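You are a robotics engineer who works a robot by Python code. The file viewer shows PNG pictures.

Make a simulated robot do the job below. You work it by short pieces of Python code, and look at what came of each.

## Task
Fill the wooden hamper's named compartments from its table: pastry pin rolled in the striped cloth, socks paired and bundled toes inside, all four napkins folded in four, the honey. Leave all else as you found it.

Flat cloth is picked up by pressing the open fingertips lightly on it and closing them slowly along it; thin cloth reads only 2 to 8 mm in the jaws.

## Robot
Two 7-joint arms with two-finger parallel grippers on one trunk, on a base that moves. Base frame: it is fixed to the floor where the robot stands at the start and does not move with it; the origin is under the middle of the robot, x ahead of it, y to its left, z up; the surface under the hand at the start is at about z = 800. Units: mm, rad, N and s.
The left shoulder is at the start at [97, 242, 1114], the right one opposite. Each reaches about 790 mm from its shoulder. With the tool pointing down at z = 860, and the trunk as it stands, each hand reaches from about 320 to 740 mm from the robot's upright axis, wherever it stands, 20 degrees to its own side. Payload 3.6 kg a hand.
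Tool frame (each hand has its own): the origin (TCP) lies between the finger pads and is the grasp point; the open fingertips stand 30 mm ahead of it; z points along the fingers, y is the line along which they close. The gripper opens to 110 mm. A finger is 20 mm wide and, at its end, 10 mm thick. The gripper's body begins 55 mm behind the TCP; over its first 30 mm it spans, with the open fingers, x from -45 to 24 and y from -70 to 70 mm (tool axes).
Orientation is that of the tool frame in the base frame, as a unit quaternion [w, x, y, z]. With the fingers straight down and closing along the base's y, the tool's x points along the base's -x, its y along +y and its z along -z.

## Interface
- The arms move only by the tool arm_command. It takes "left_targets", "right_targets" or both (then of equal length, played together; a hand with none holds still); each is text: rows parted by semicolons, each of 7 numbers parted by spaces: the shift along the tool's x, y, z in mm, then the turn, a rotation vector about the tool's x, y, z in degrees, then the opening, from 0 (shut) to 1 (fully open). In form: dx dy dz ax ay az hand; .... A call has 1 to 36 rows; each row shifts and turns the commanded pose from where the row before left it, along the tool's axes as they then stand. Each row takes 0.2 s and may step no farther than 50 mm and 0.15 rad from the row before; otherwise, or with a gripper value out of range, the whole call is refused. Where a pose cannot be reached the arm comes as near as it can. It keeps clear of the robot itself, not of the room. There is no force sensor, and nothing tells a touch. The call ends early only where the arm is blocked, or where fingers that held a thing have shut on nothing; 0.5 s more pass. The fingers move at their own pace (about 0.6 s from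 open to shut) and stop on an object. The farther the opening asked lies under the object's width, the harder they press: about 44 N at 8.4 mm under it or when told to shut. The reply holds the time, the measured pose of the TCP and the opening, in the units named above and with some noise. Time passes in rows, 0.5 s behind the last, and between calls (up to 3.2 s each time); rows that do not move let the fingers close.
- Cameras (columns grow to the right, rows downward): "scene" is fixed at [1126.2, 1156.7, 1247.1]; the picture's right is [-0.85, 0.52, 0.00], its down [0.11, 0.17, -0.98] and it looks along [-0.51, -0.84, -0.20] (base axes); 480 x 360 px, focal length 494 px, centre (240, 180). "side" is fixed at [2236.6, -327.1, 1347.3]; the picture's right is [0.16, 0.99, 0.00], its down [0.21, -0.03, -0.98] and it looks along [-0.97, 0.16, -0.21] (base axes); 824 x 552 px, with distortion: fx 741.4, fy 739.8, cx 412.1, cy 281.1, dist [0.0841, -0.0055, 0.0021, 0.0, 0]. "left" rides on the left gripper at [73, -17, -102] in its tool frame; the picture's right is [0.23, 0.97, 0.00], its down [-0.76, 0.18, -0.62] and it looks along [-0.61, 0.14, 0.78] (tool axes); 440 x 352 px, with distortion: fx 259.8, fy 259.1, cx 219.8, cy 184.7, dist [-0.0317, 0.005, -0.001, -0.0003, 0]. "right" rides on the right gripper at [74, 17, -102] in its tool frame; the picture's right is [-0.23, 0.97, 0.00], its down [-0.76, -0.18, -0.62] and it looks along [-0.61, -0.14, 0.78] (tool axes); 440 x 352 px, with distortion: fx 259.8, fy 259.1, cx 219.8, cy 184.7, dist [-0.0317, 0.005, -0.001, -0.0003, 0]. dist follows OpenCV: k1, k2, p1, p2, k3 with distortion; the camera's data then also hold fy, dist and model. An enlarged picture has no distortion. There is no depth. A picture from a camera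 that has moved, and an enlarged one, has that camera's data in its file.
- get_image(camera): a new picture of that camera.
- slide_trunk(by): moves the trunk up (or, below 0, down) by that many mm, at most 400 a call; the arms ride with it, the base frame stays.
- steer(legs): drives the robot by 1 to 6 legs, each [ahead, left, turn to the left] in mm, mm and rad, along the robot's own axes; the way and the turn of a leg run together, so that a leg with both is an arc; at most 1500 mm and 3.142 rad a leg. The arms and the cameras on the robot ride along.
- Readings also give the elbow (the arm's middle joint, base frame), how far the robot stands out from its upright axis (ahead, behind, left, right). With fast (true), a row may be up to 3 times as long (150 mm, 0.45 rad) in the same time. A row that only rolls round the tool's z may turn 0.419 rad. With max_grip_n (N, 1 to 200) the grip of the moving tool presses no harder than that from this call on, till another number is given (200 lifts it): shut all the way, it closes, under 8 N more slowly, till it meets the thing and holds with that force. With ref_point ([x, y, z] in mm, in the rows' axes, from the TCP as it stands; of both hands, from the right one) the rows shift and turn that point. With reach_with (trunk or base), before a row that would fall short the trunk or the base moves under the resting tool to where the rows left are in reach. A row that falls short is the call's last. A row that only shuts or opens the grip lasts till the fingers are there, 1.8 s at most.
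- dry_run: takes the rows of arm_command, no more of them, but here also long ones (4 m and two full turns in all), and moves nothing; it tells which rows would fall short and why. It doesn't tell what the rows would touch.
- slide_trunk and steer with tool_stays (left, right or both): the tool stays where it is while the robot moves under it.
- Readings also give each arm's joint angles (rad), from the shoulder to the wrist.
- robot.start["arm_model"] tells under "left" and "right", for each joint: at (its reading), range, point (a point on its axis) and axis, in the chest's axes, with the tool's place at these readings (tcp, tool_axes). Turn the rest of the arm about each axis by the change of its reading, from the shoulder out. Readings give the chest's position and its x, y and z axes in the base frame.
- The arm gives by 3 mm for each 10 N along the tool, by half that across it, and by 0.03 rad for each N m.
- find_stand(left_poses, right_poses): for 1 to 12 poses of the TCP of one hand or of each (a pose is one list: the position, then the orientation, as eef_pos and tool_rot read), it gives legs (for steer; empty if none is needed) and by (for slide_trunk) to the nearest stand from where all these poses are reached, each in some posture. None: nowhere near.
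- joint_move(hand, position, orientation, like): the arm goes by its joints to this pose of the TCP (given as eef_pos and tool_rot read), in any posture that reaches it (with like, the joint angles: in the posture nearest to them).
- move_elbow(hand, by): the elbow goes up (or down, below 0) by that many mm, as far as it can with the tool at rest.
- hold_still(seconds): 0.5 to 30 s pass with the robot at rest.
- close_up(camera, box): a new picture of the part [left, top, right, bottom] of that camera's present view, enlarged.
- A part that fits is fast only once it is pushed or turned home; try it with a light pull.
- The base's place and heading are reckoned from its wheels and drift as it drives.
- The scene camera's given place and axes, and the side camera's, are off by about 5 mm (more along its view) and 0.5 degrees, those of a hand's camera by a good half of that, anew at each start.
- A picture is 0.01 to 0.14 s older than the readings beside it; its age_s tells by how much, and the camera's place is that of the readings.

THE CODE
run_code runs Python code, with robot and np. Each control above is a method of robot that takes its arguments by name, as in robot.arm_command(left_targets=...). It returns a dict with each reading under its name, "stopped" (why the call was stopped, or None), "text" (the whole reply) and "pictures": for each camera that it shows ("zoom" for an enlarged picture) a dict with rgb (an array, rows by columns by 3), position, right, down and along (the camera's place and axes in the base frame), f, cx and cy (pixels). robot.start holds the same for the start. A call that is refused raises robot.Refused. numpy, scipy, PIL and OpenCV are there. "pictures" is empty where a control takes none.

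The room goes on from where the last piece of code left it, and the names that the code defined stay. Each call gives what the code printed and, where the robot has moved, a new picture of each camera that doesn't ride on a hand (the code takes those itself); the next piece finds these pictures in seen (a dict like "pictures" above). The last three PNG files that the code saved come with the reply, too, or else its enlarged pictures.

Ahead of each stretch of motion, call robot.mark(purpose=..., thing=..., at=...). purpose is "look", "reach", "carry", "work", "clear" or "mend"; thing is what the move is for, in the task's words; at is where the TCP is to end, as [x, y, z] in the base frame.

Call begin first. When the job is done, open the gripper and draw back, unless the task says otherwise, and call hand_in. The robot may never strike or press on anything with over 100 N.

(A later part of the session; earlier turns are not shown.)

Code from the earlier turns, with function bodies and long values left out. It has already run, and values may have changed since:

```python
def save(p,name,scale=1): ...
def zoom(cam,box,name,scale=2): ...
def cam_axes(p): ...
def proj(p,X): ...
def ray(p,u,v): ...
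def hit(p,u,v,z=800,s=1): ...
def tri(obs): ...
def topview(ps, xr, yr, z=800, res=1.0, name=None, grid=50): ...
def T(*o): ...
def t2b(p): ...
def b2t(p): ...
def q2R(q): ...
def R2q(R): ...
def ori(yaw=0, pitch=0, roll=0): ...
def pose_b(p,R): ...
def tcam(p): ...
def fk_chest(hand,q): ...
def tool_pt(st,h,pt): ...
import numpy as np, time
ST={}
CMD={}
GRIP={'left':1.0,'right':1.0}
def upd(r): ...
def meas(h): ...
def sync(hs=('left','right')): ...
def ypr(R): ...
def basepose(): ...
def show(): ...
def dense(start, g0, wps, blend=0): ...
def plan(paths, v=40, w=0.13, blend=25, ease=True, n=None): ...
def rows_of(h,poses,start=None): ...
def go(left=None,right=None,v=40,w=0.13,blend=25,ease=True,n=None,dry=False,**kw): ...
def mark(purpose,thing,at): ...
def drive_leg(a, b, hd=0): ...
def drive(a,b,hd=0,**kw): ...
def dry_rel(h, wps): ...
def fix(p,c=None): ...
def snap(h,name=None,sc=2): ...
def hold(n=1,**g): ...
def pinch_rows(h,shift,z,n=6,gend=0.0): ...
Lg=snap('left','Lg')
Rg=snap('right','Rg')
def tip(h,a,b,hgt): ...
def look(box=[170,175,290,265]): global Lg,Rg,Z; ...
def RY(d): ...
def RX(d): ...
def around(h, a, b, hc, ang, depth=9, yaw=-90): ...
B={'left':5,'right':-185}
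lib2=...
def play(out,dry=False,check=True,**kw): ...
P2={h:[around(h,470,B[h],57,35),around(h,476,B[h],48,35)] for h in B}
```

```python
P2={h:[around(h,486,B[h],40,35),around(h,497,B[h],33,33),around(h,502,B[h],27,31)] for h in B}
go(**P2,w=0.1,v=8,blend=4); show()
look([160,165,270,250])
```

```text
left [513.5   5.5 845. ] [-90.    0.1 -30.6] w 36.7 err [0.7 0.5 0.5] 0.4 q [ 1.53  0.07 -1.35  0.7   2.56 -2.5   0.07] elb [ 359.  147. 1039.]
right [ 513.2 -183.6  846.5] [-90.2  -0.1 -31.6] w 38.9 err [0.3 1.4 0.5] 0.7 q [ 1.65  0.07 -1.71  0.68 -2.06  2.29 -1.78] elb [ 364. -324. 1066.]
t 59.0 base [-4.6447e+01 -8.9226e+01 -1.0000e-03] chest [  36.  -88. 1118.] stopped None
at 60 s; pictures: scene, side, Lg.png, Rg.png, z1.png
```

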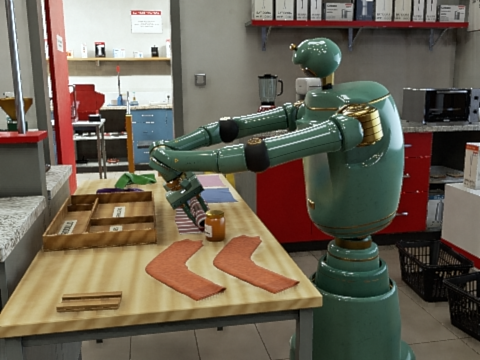

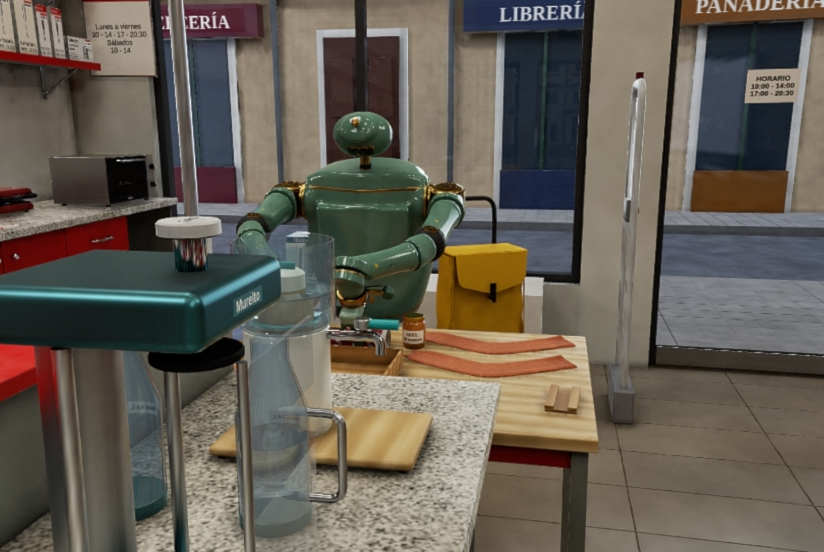

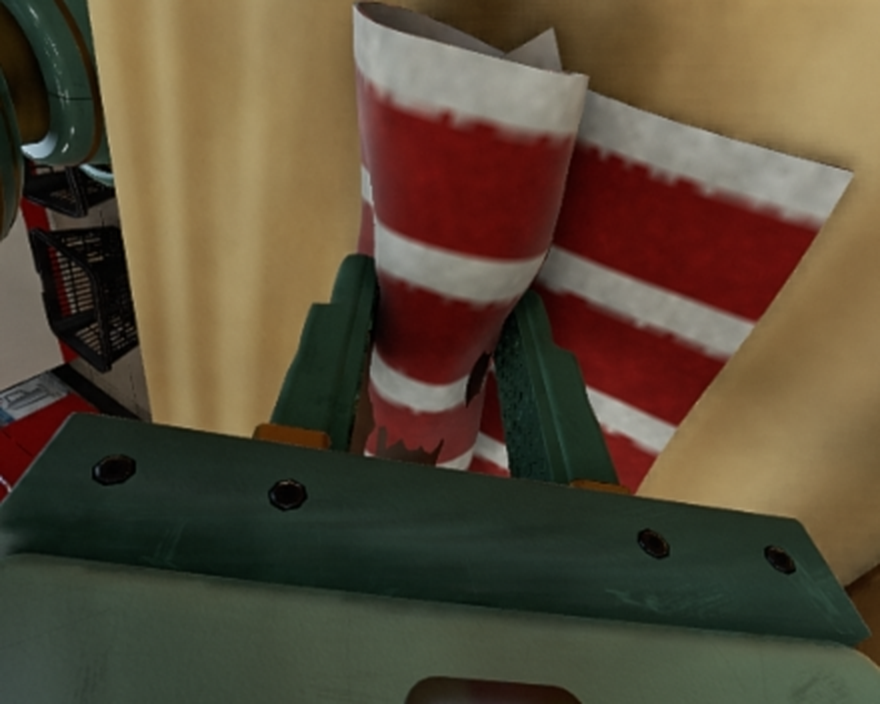

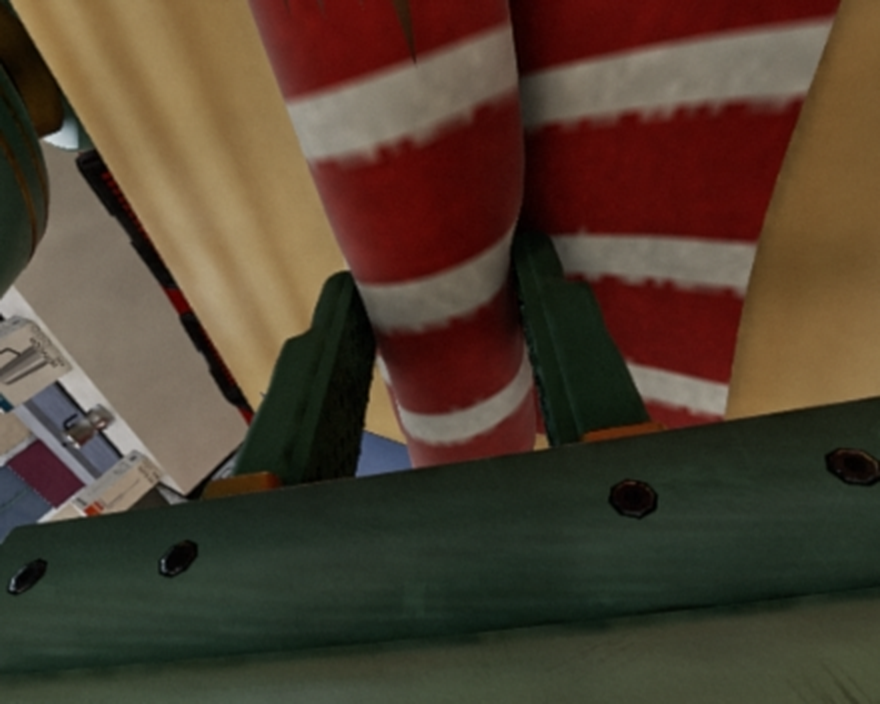

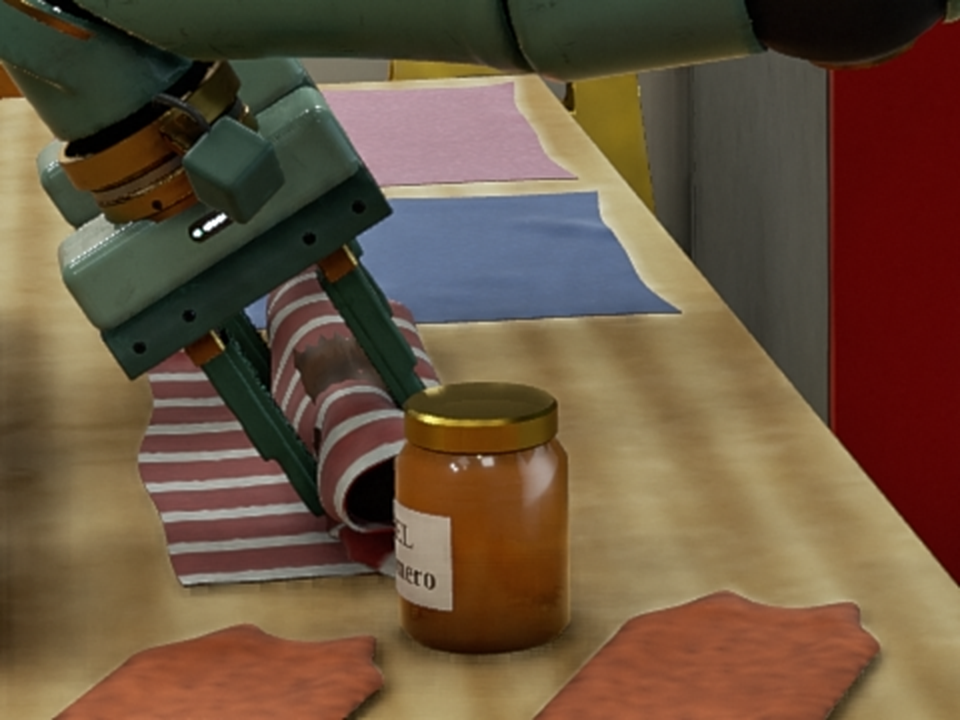

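```python
def along(pose,d): return pose[0]+pose[1].apply(d),pose[1]
P2={}
for h in B:
    e=around(h,503,B[h],24,30)
    o=along(e,[0,-4.5,0])
    P2[h]=[e+(0.2,),along(e,[0,-1,0])+(0.38,),o+(0.46,),o+(0.46,),along(o,[0,0,-12])+(0.46,)]
play(P2)
P2={h:[along(CMD[h],[0,0,-26])+(0.46,),(tip(h,490,B[h],62),RY(12)*ori(-90),0.3),(tip(h,472,B[h],52),ori(-90),0.19)] for h in B}
go(**P2,v=22,blend=12); show()
look([160,165,270,250])
```

```text
left [472.1   5.6 881.4] [-90.    0.1   0.3] w 21.1 err [ 0.1  0.6 -0.1] 0.4 q [ 1.45  0.43 -1.26  1.68  2.05 -2.2   0.38] elb [ 336.  258. 1025.]
right [ 472.  -184.4  883.5] [-90.2   0.1  -0.3] w 22.7 err [-0.   0.6  0.5] 0.4 q [ 1.61  0.46 -1.46  1.68 -2.38  1.98 -1.01] elb [ 343. -443. 1065.]
t 66.8 base [-4.6447e+01 -8.9226e+01 -1.0000e-03] chest [  35.  -89. 1118.] stopped None
at 67 s; pictures: scene, side, Lg.png, Rg.png, z1.png
```

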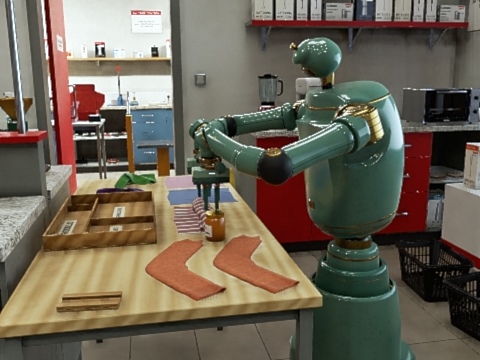

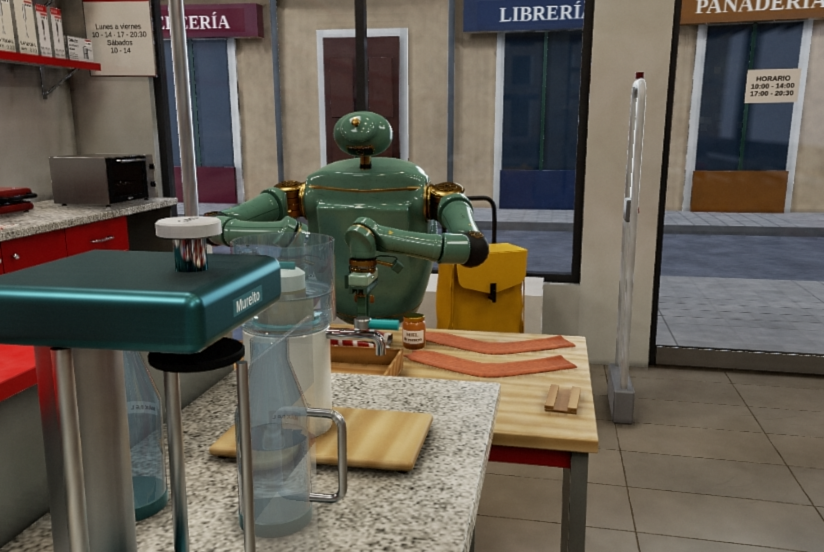

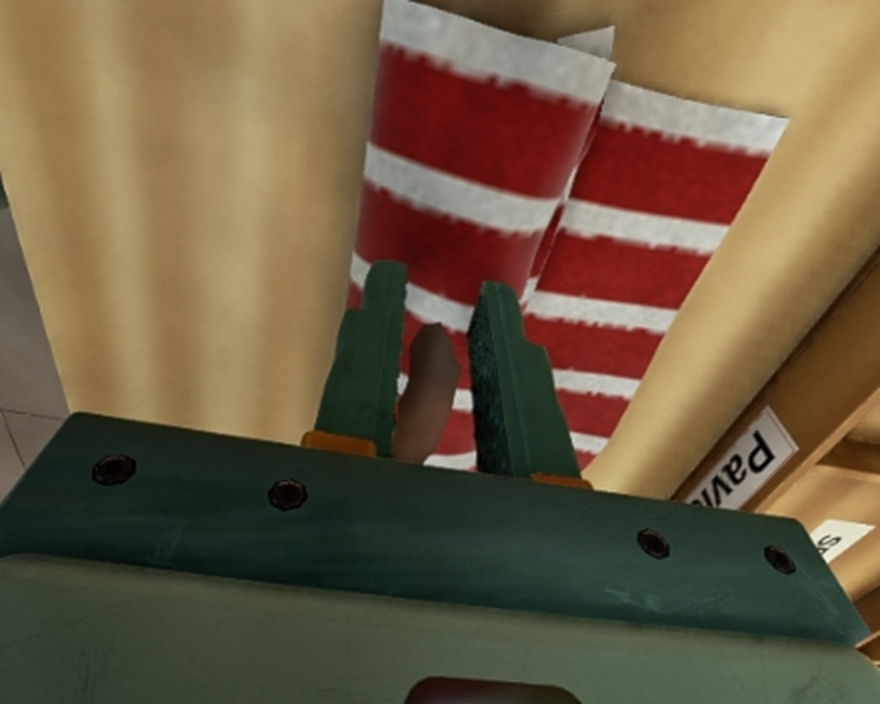

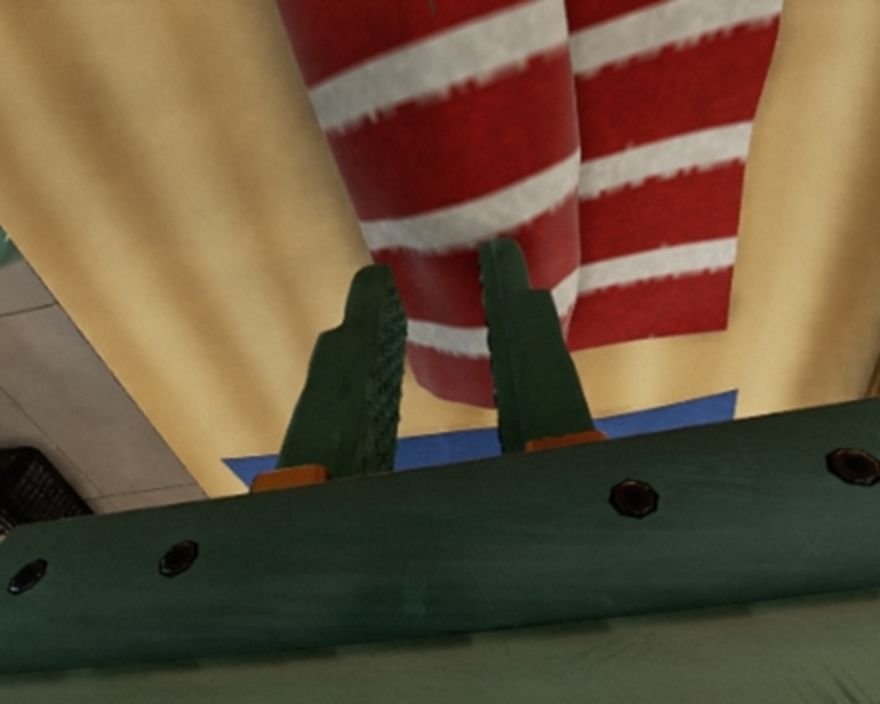

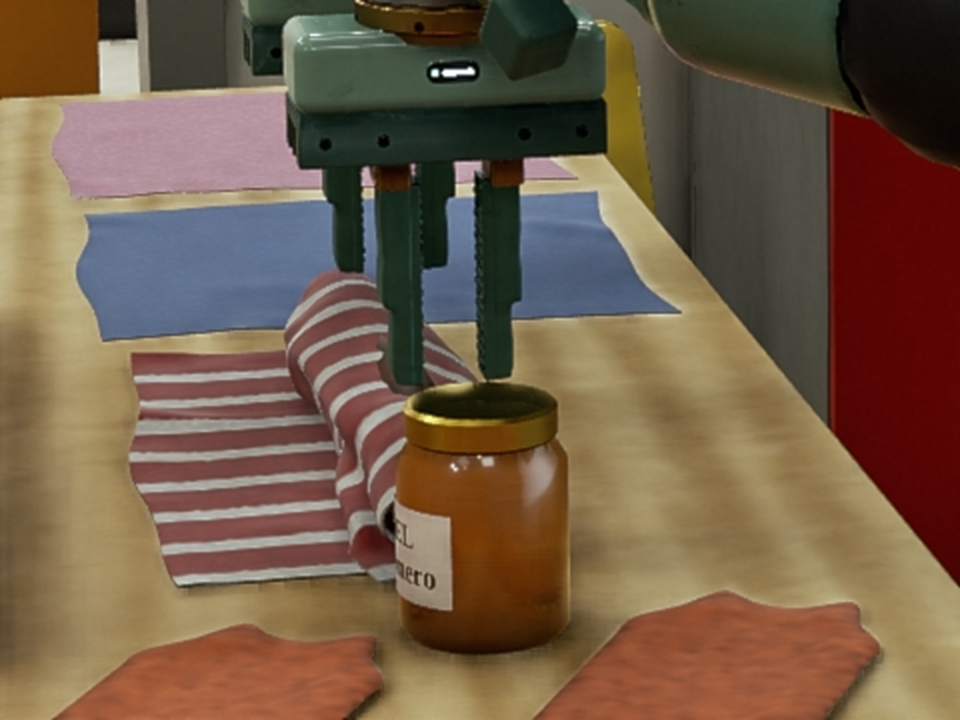

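```python
print('brown',[hit(Lg,u,v,838,2).round(1) for u,v in ((430,325),(425,400),(410,455))])
print('L',[hit(Lg,u,v,821,2).round(1) for u,v in ((383,5),(613,65),(355,250),(525,290))])
print('R',[hit(Rg,u,v,822,2).round(1) for u,v in ((278,2),(565,2),(370,245),(581,200))])
print('far edge',[hit(Lg,u,v,801,2).round(1) for u,v in ((790,120),(590,470))],[hit(Rg,u,v,802,2).round(1) for u,v in ((783,2),(728,328))])
zoom('scene',[180,190,235,235],'z1.png',2)
```

```text
brown [array([472.8, -12.9, 838. ]), array([478.2, -46.5, 838. ]), array([478.6, -77.9, 838. ])]
L [array([442. ,  70.5, 821. ]), array([505.8,  71.3, 821. ]), array([4.438e+02, 1.000e-01, 8.210e+02]), array([505. ,  -1.8, 821. ])]
R [array([ 444.2, -116. ,  822. ]), array([ 513.6, -132. ,  822. ]), array([ 446.6, -183.8,  822. ]), array([ 514.2, -183.7,  822. ])]
far edge [array([576.2,  69. , 801. ]), array([ 581.4, -109.4,  801. ])] [array([ 576.9, -146.9,  802. ]), array([ 573.5, -259.4,  802. ])]
at 67 s; pictures: z1.png
```

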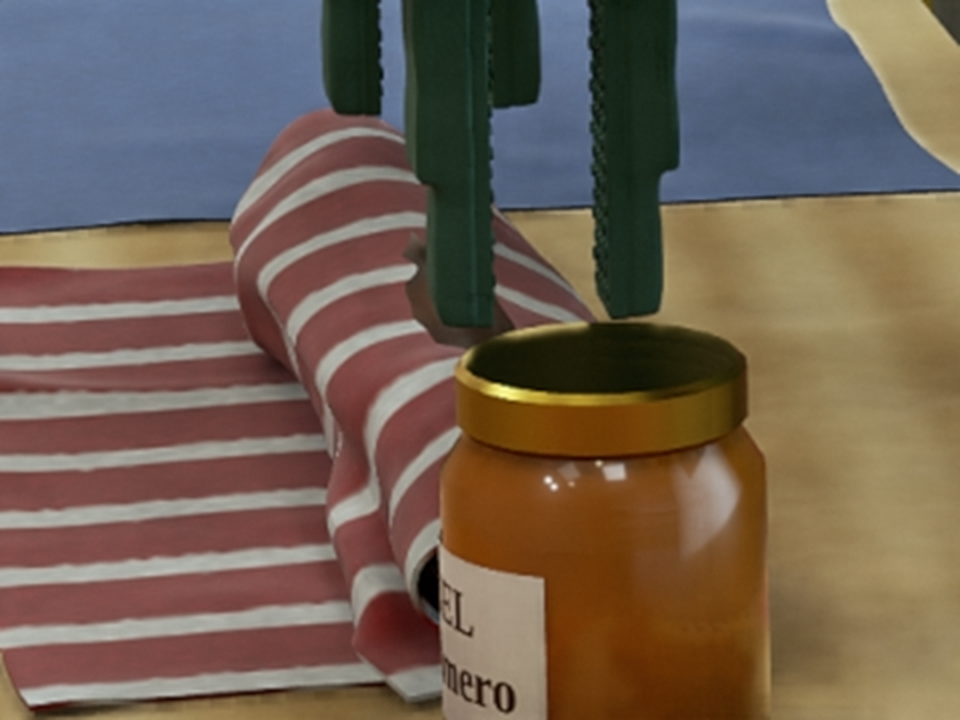

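```python
mark('mend','pastry pin in the striped cloth',[434,5,842])
A0={'left':476,'right':479}; g=55/110
P2={}
for h in B:
    e=around(h,A0[h],B[h],21.5,14,depth=8)
    P2[h]=[along(e,[0,0,-42])+(g,),along(e,[0,0,-20])+(g,),e+(g,)]
go(**P2,v=16,w=0.09,blend=6)
play({h:[(CMD[h][0],CMD[h][1],x) for x in (0.42,0.3,0.2,0.2)] for h in B},max_grip_n=22); show()
look([160,165,270,250])
```

```text
left [481.9   5.7 842.5] [-89.7  -0.1 -14. ] w 37.0 err [0.5 0.7 0.2] 0.3 q [ 1.43  0.33 -1.29  1.36  2.21 -2.23  0.23] elb [ 342.  228. 1016.]
right [ 484.2 -185.2  843.9] [-89.9  -0.  -14.3] w 39.2 err [-0.1 -0.2  0.1] 0.3 q [ 1.58  0.35 -1.52  1.35 -2.22  2.01 -1.24] elb [ 352. -411. 1053.]
t 74.8 base [-4.6447e+01 -8.9226e+01 -1.0000e-03] chest [  35.  -89. 1118.] stopped None
at 75 s; pictures: scene, side, Lg.png, Rg.png, z1.png
```

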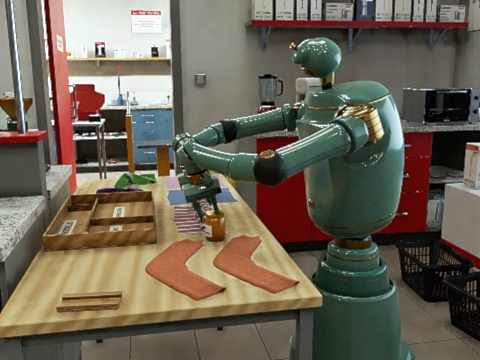

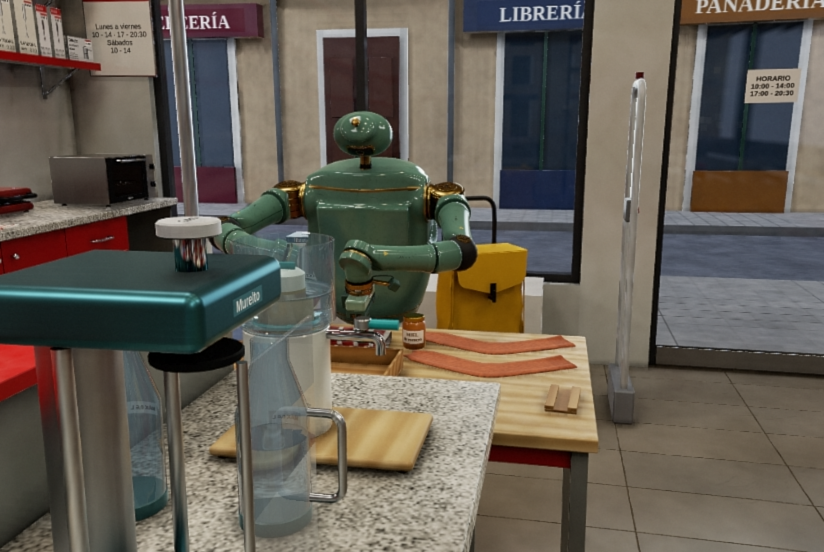

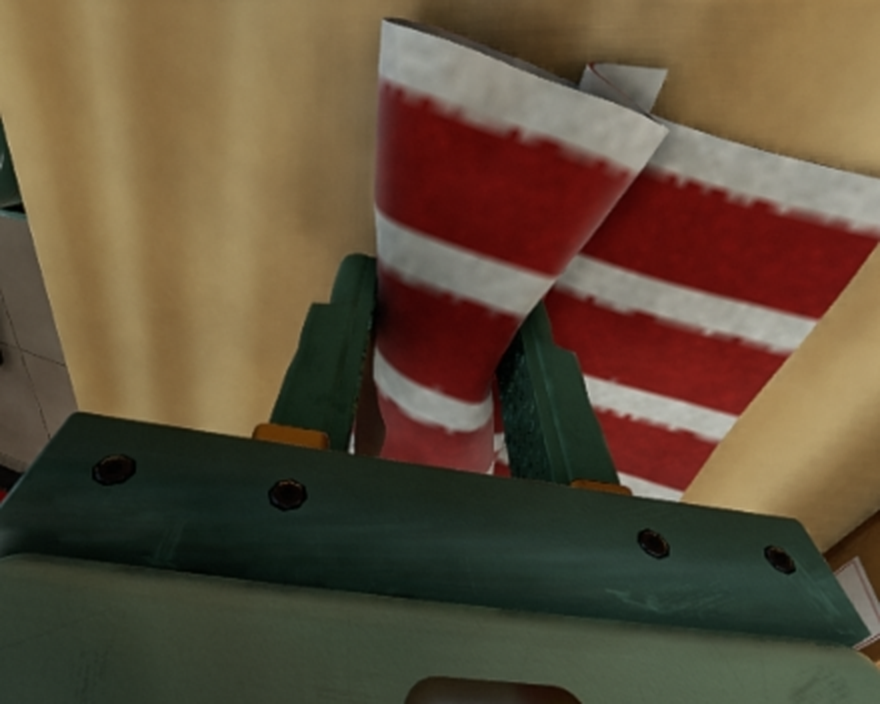

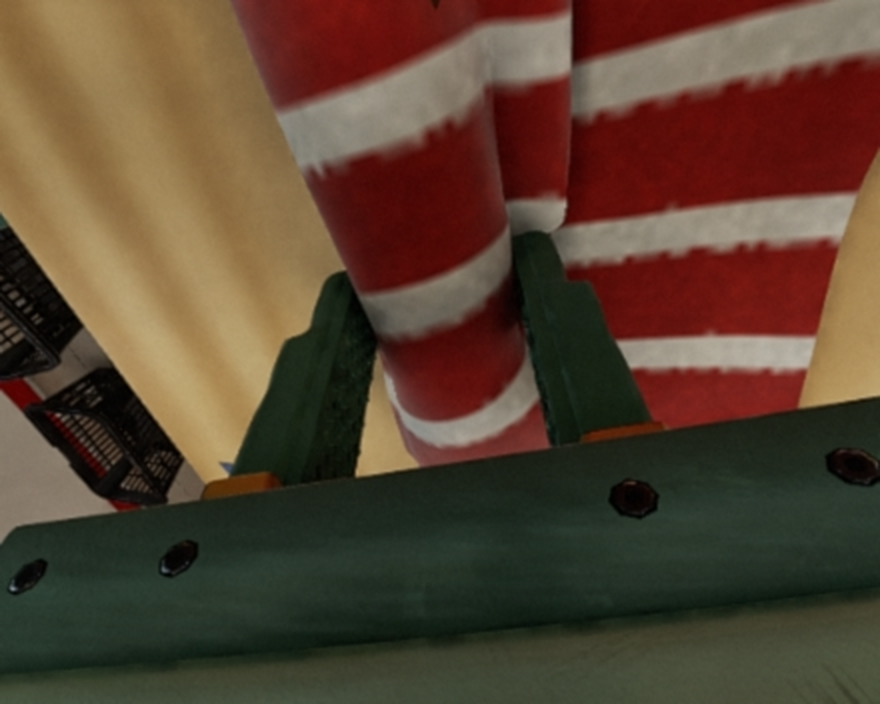

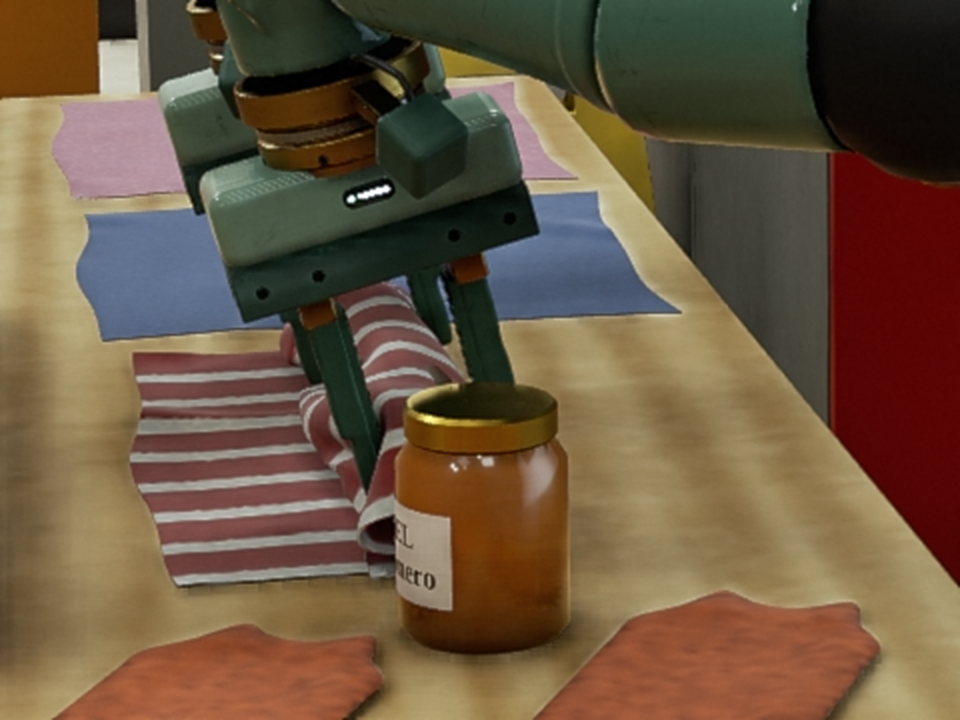

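```python
P2={h:[around(h,A0[h]-8,B[h],42,6,8),around(h,450,B[h],50,-14,8),around(h,438,B[h],42,-22,8)] for h in B}
go(**P2,v=12,w=0.1,blend=8); show()
look([160,165,270,250])
```

```text
left [428.9   6.  861.8] [-90.4  -0.1  22.2] w 37.0 err [-0.8  1.  -0.1] 0.4 q [ 1.31  0.53 -1.32  2.12  1.57 -2.15  0.6 ] elb [309. 287. 990.]
right [ 429.3 -184.6  863.3] [-90.1   0.1  21.8] w 39.2 err [-0.5  0.4 -0.1] 0.3 q [ 1.63  0.56 -1.66  2.12 -2.73  1.82 -0.54] elb [ 331. -472. 1067.]
t 77.2 base [-4.6447e+01 -8.9226e+01 -1.0000e-03] chest [  35.  -89. 1118.] stopped None
at 78 s; pictures: scene, side, Lg.png, Rg.png, z1.png
```

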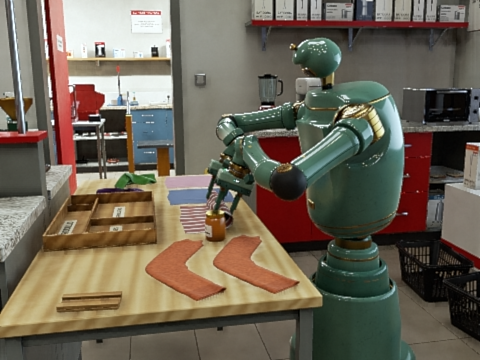

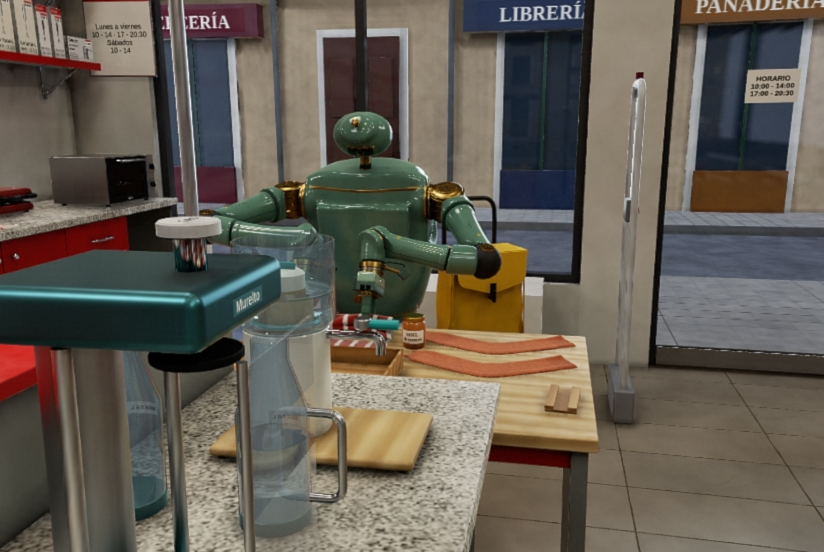

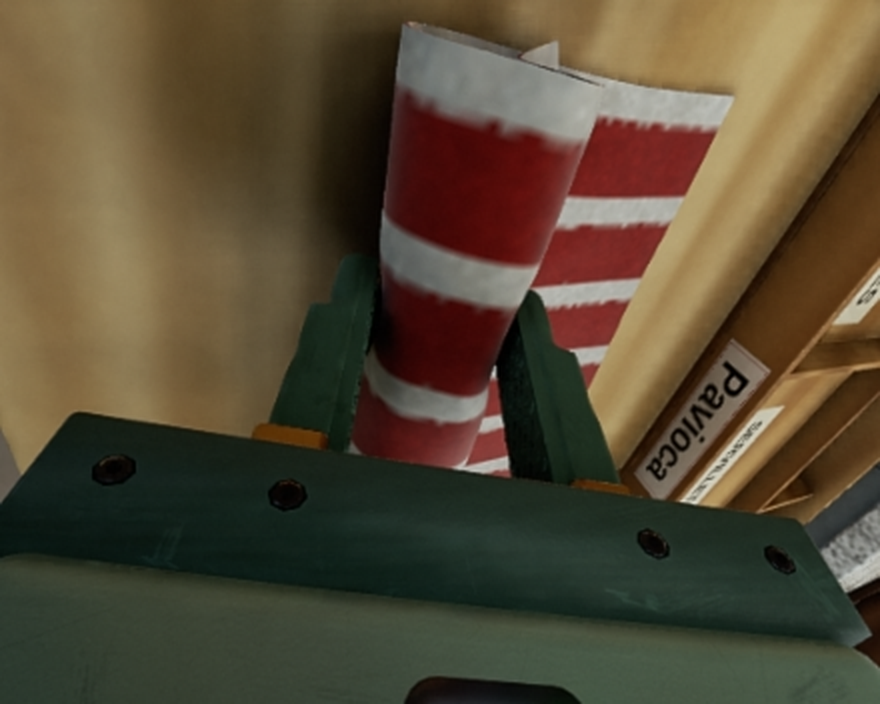

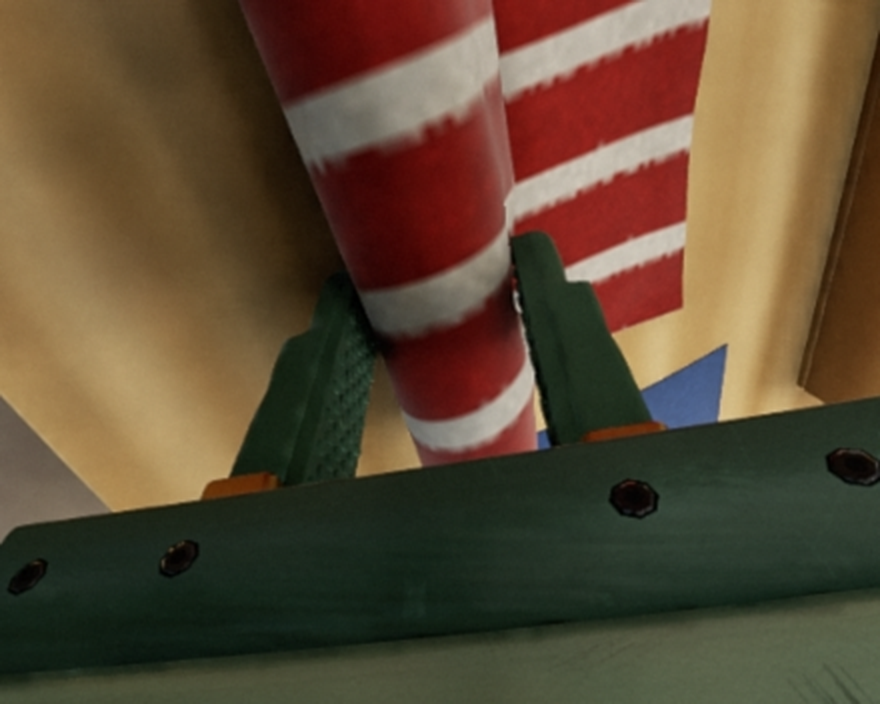

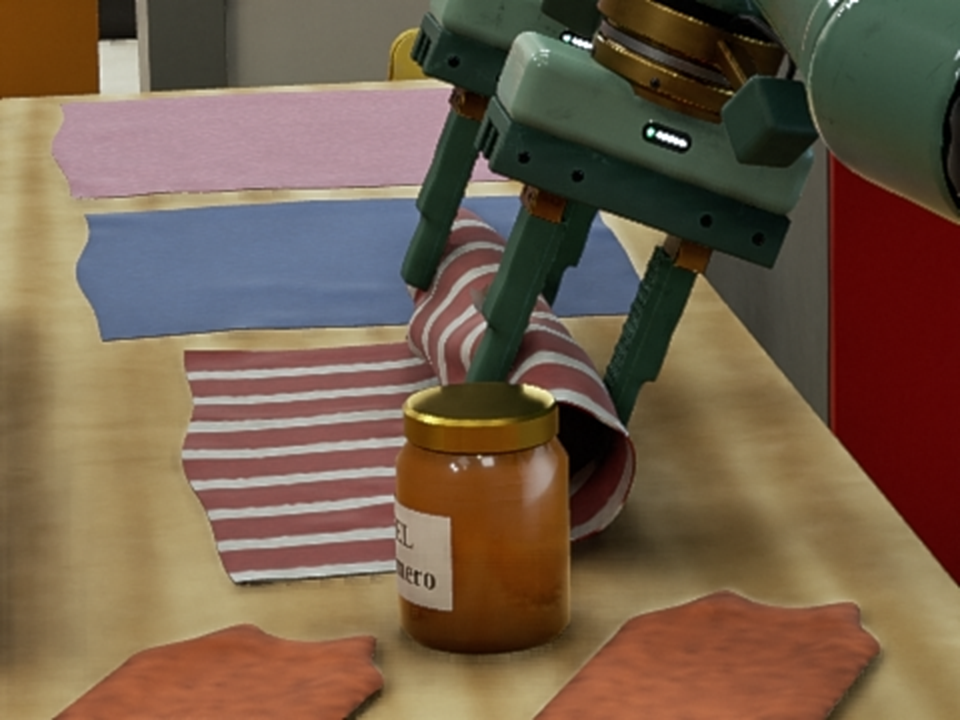

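```python
mark('work','pastry pin in the striped cloth',[436,5,842])
P2={h:[around(h,437,B[h],31,-12,8),around(h,435,B[h],21,0,8)] for h in B}
go(**P2,v=8,w=0.09,blend=4); show()
play({h:[(CMD[h][0]+[0,0,dz],CMD[h][1],x) for dz,x in ((0,0.34),(0.5,0.42),(1,0.45),(8,0.45),(22,0.45),(36,0.45))] for h in B})
show(); look([160,165,270,250])
```

```text
left [435.    5.7 842.9] [-90.3  -0.    0.2] w 37.0 err [0.  0.7 0.4] 0.4 q [ 1.36  0.47 -1.3   1.82  1.95 -2.13  0.42] elb [ 321.  271. 1001.]
right [ 435.2 -185.   844.5] [-90.2  -0.   -0.3] w 39.2 err [0.2 0.  0.5] 0.3 q [ 1.6   0.51 -1.58  1.82 -2.33  1.83 -0.82] elb [ 336. -456. 1058.]
t 79.3 base [-4.6447e+01 -8.9226e+01 -1.0000e-03] chest [  36.  -89. 1118.] stopped None
left [435.1   6.1 878.1] [-90.2  -0.4   0. ] w 49.7 err [ 0.1  1.1 -0.4] 0.4 q [ 1.45  0.48 -1.3   1.84  2.07 -2.19  0.49] elb [ 330.  272. 1025.]
right [ 435.6 -184.8  879.9] [-90.1  -0.1  -0.3] w 49.7 err [ 0.6  0.2 -0.1] 0.4 q [ 1.66  0.51 -1.56  1.84 -2.28  1.88 -0.84] elb [ 339. -458. 1080.]
t 82.2 base [-4.6447e+01 -8.9226e+01 -1.0000e-03] chest [  35.  -89. 1118.] stopped None
at 82 s; pictures: scene, side, Lg.png, Rg.png, z1.png
```

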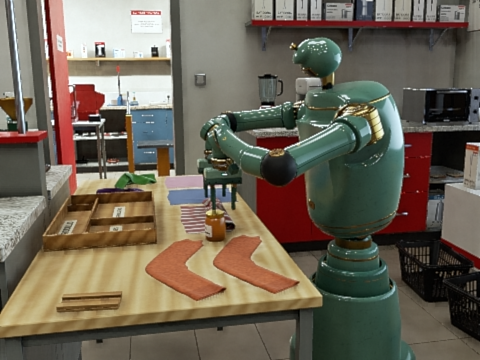

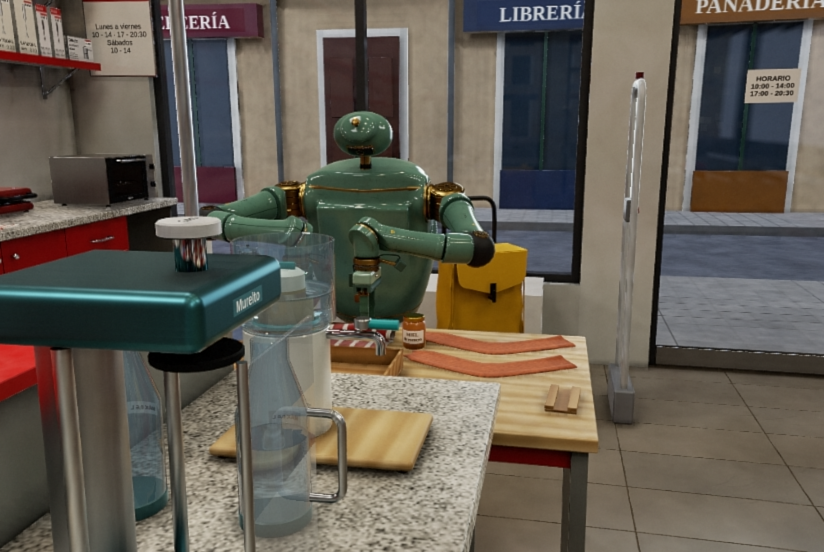

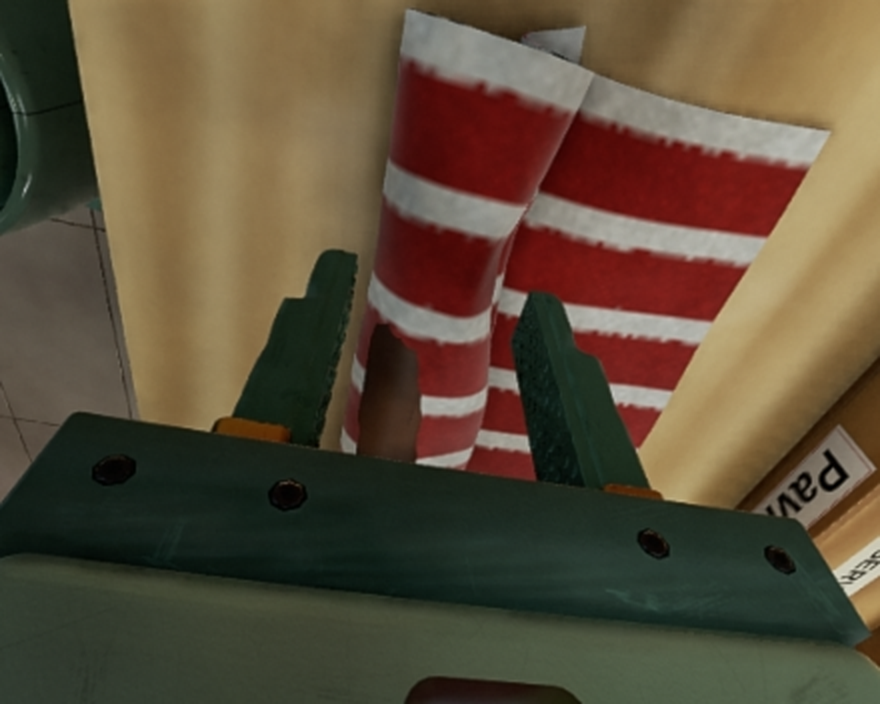

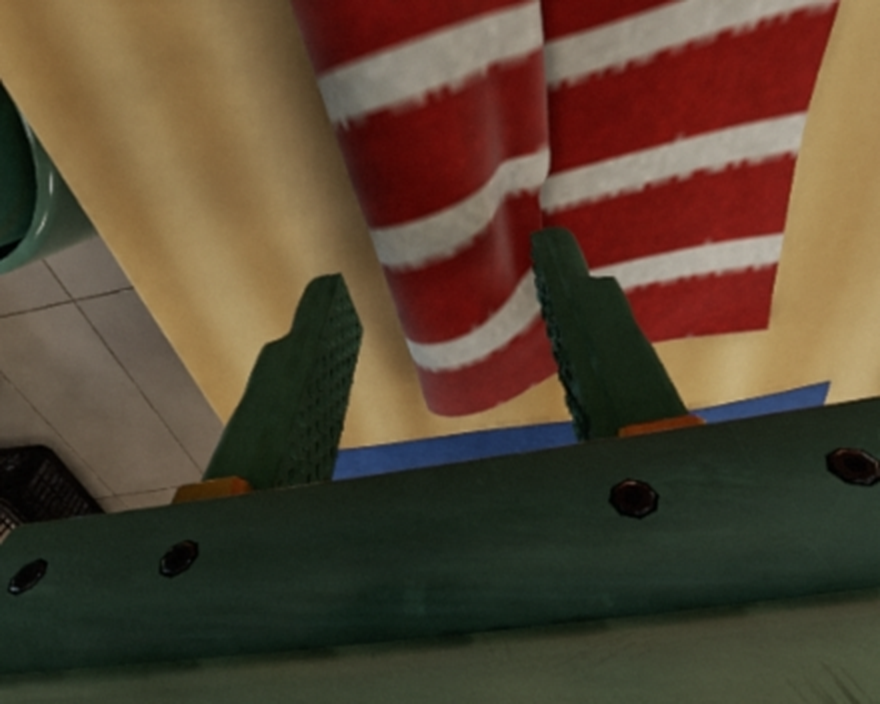

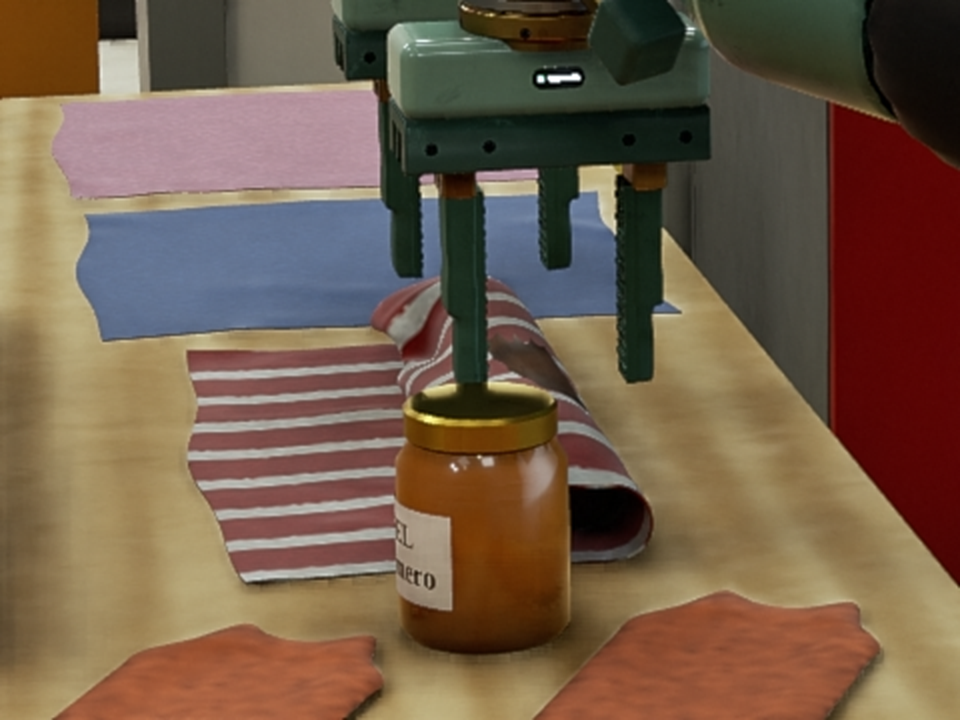

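```python
print('L',[hit(Lg,u,v,821,2).round(1) for u,v in ((405,12),(370,280),(345,400),(492,350))],hit(Lg,392,400,837,2).round(1))
print('R',[hit(Rg,u,v,822,2).round(1) for u,v in ((293,2),(372,235),(547,160))])
print('far edge',[hit(Lg,u,v,801,2).round(1) for u,v in ((830,130),(642,442))],[hit(Rg,u,v,802,2).round(1) for u,v in ((838,2),(768,328))])
def stroke(c0,gap=20,Rr=20.3,hc=21.4,press=1.5,f0=25,f1=30,smax=None):
    prof=np.r_[np.linspace(-gap/2-8.5,-gap/2,18),np.linspace(gap/2,gap/2+8.5,18)]
    e=gap/2+8.5; xs=np.linspace(-e-Rr*np.sin(np.radians(f0)),e+Rr*np.sin(np.radians(f1)),400); out=[]; c=c0
    for i,x in enumerate(xs):
        d=np.min(np.abs(x+prof)); cs=np.sqrt(1-(d/Rr)**2)
        if i: c+=(xs[i]-xs[i-1])/cs*hc/Rr
        out.append((c+x,hc+Rr*cs-press,c))
        if smax and c-c0>smax: break
    return np.array(out)
S=stroke(432); print(S[::40].round(1),S[-1].round(1))
```

```text
L [array([411. ,  71.4, 821. ]), array([413.3,  -7.4, 821. ]), array([411. , -64.7, 821. ]), array([462.8, -26.9, 821. ])] [428.6 -46.1 837. ]
R [array([ 412.1, -117.2,  822. ]), array([ 412.6, -179.6,  822. ]), array([ 468.3, -168.7,  822. ])]
far edge [array([552.1,  70.3, 801. ]), array([557.7, -78.7, 801. ])] [array([ 553.6, -149.9,  802. ]), array([ 551. , -260.4,  802. ])]
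[[404.9  38.3 432. ]
 [416.7  40.  438.2]
 [428.2  40.2 444.1]
 [439.6  40.2 450. ]
 [451.2  39.5 455.9]
 [463.2  38.  462.3]
 [475.   39.9 468.6]
 [486.5  40.2 474.5]
 [498.   40.2 480.4]
 [509.5  39.6 486.3]] [521.2  37.5 492.5]
at 82 s; pictures: none, as the robot has not moved
```

```python
def do_stroke(c0,gap=20,n=14,approach=True,**kw):
    S=stroke(c0,gap,**kw); g=gap/110
    if approach:
        go(**{h:[(tip(h,S[0,0]-2,B[h],S[0,1]+12),ori(-90),g),(tip(h,S[0,0]-1,B[h],S[0,1]+4),ori(-90),g)] for h in B},v=30,blend=10)
    idx=np.linspace(0,len(S)-1,n+1).astype(int)
    play({h:[(np.array(tip(h,S[i,0],B[h],S[i,1])),ori(-90),g) for i in idx] for h in B}); return S[-1,2]
mark('work','pastry pin in the striped cloth',[522,5,867])
c=do_stroke(433); print(c); show(); look([150,165,260,250])
```

```text
493.51383269049137
left [522.    5.6 867.6] [-90.2  -0.4  -0.2] w 19.7 err [-0.2  0.6  0.6] 0.4 q [ 1.44  0.33 -1.22  1.42  1.96 -2.17  0.18] elb [ 343.  229. 1020.]
right [ 521.5 -184.7  868. ] [-90.2  -0.2  -0.4] w 20.5 err [-0.6  0.3 -0.5] 0.5 q [ 1.68  0.38 -1.59  1.42 -2.22  1.81 -1.09] elb [ 354. -420. 1083.]
t 86.7 base [-4.6447e+01 -8.9226e+01 -1.0000e-03] chest [  35.  -89. 1118.] stopped None
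at 87 s; pictures: scene, side, Lg.png, Rg.png, z1.png
```

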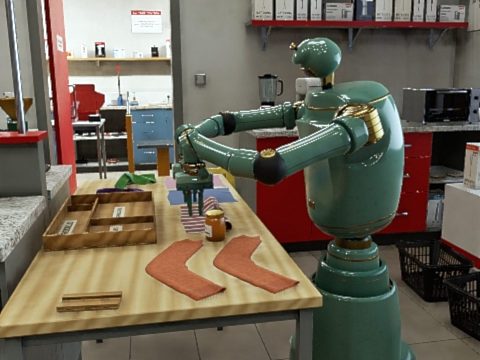

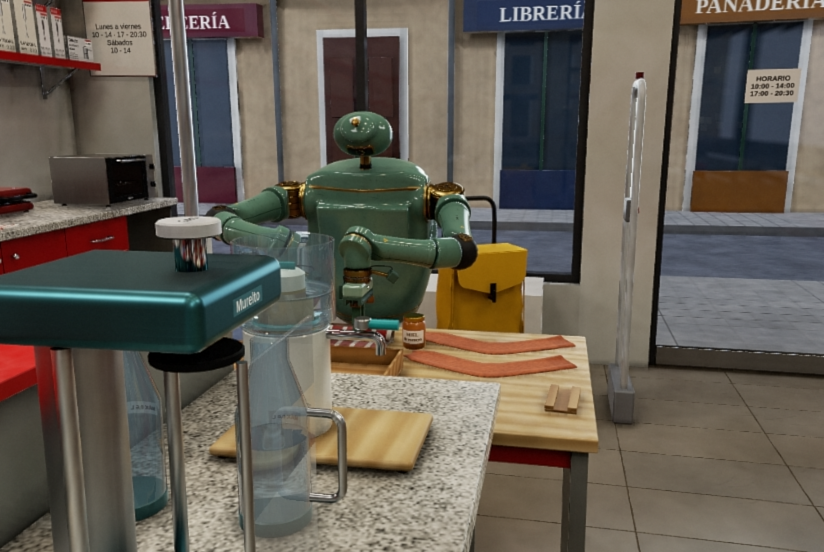

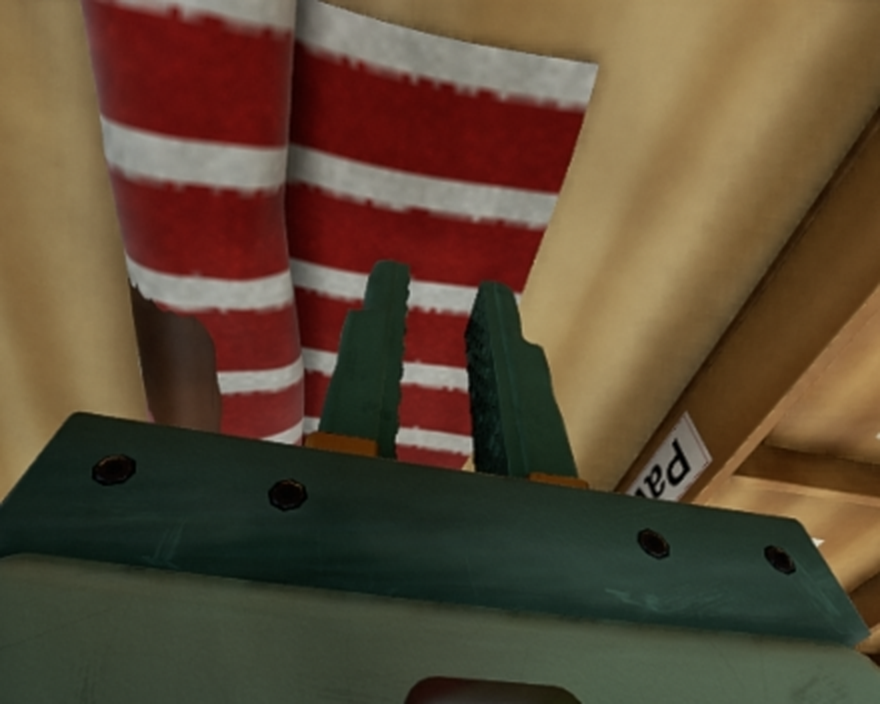

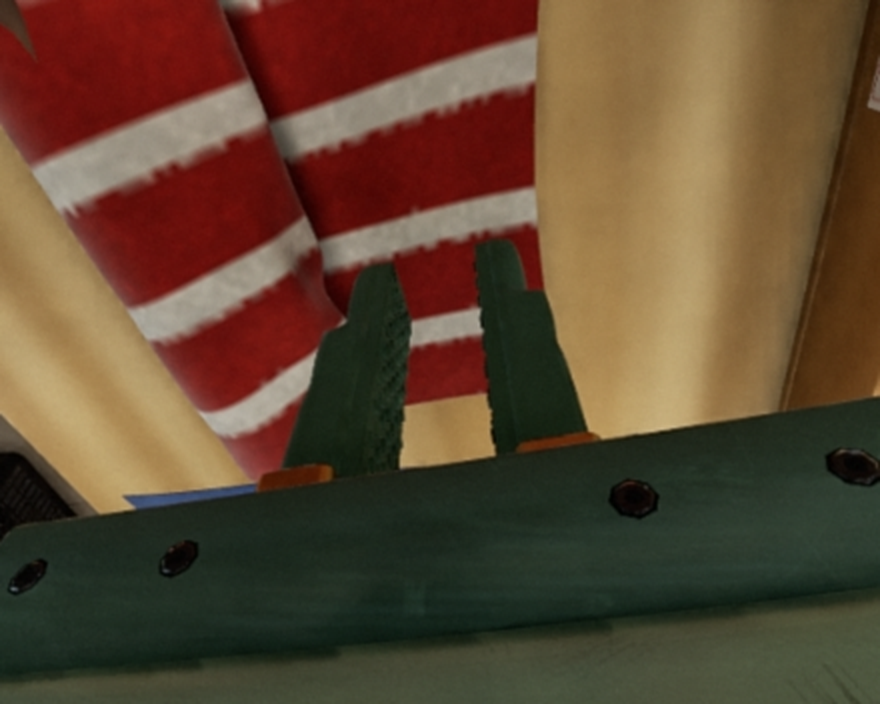

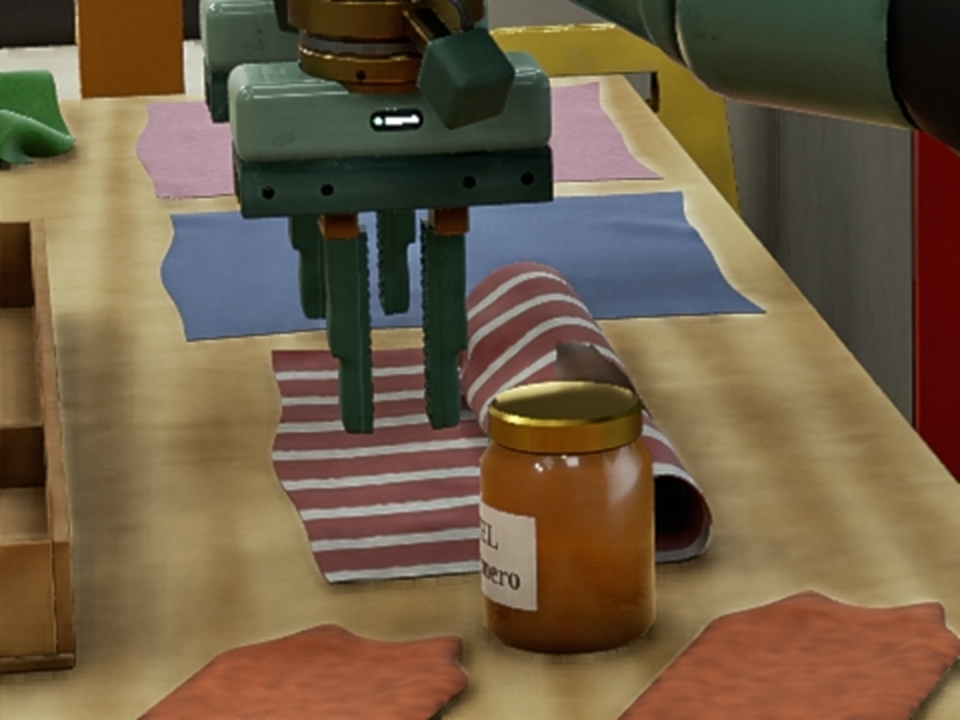

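```python
def rollpos():
    pass
print('L',[hit(Lg,u,v,820,2).round(1) for u,v in ((85,5),(127,265),(150,415),(290,260),(303,400))])
print('R',[hit(Rg,u,v,821,2).round(1) for u,v in ((2,128),(130,310),(220,2),(320,250))])
# axis from the tangent ray at the back side
def axis_from_back(p,u,v,zc,r=19.5):
    w=ray(p,u/2,v/2); o=p['position']; d=np.array([w[0],w[2]]); d/=np.linalg.norm(d)
    a=o[0]+d[0]*(zc-o[2])/d[1]; return a+r/abs(d[1])
cl=axis_from_back(Lg,127,265,819.5); cr=axis_from_back(Rg,130,310,821); print(cl,cr)
```

```text
L [array([422.5,  56.9, 820. ]), array([423.4, -13.8, 820. ]), array([423.1, -81.5, 820. ]), array([ 4.747e+02, -6.000e-01,  8.200e+02]), array([482.5, -59.5, 820. ])]
R [array([ 415.6, -124.6,  821. ]), array([ 416.3, -182.4,  821. ]), array([ 484.8, -113.4,  821. ]), array([ 485. , -176.4,  821. ])]
445.2981757310462 441.8737464828668
at 87 s; pictures: none, as the robot has not moved
```

```python
S=stroke(444,20,Rr=19.2,hc=19.8,press=3.0,f0=12,f1=30); g=20/110
go(**{h:[(tip(h,505,B[h],52),ori(-90),g),(tip(h,S[0,0]+10,B[h],54),ori(-90),g),(tip(h,S[0,0],B[h],46),ori(-90),g),(tip(h,S[0,0],B[h],S[0,1]),ori(-90),g)] for h in B},v=28,blend=8)
show()
idx=np.linspace(0,len(S)-1,15).astype(int)
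play({h:[(np.array(tip(h,S[i,0],B[h],S[i,1])),ori(-90),g) for i in idx[1:6]] for h in B}); print(S[idx[5]]); show(); look([150,165,260,250])
```

```text
left [420.1   5.2 866.4] [-90.2  -0.3   0.2] w 19.7 err [-1.4  0.2  1.3] 0.4 q [ 1.42  0.49 -1.32  1.89  2.04 -2.17  0.52] elb [ 326.  275. 1016.]
right [ 420.9 -184.8  869.8] [-90.2  -0.2   0.1] w 20.2 err [-0.6  0.2  3.2] 0.3 q [ 1.64  0.53 -1.57  1.9  -2.31  1.86 -0.78] elb [ 336. -462. 1073.]
t 88.3 base [-4.6447e+01 -8.9226e+01 -1.0000e-03] chest [  35.  -89. 1118.] stopped None
[458.19416847  35.19141772 462.680934  ]
left [458.1   5.5 865.6] [-90.2  -0.4   0. ] w 19.7 err [-0.1  0.5  0.9] 0.4 q [ 1.43  0.44 -1.29  1.73  2.02 -2.17  0.4 ] elb [ 332.  262. 1017.]
right [ 458.5 -184.5  869.6] [-90.2  -0.3   0. ] w 20.5 err [0.3 0.5 3.4] 0.3 q [ 1.66  0.49 -1.58  1.74 -2.27  1.84 -0.89] elb [ 342. -450. 1077.]
t 89.7 base [-4.6353e+01 -8.9192e+01 -1.0000e-03] chest [  36.  -89. 1117.] stopped None
at 91 s; pictures: scene, side, Lg.png, Rg.png, z1.png
```

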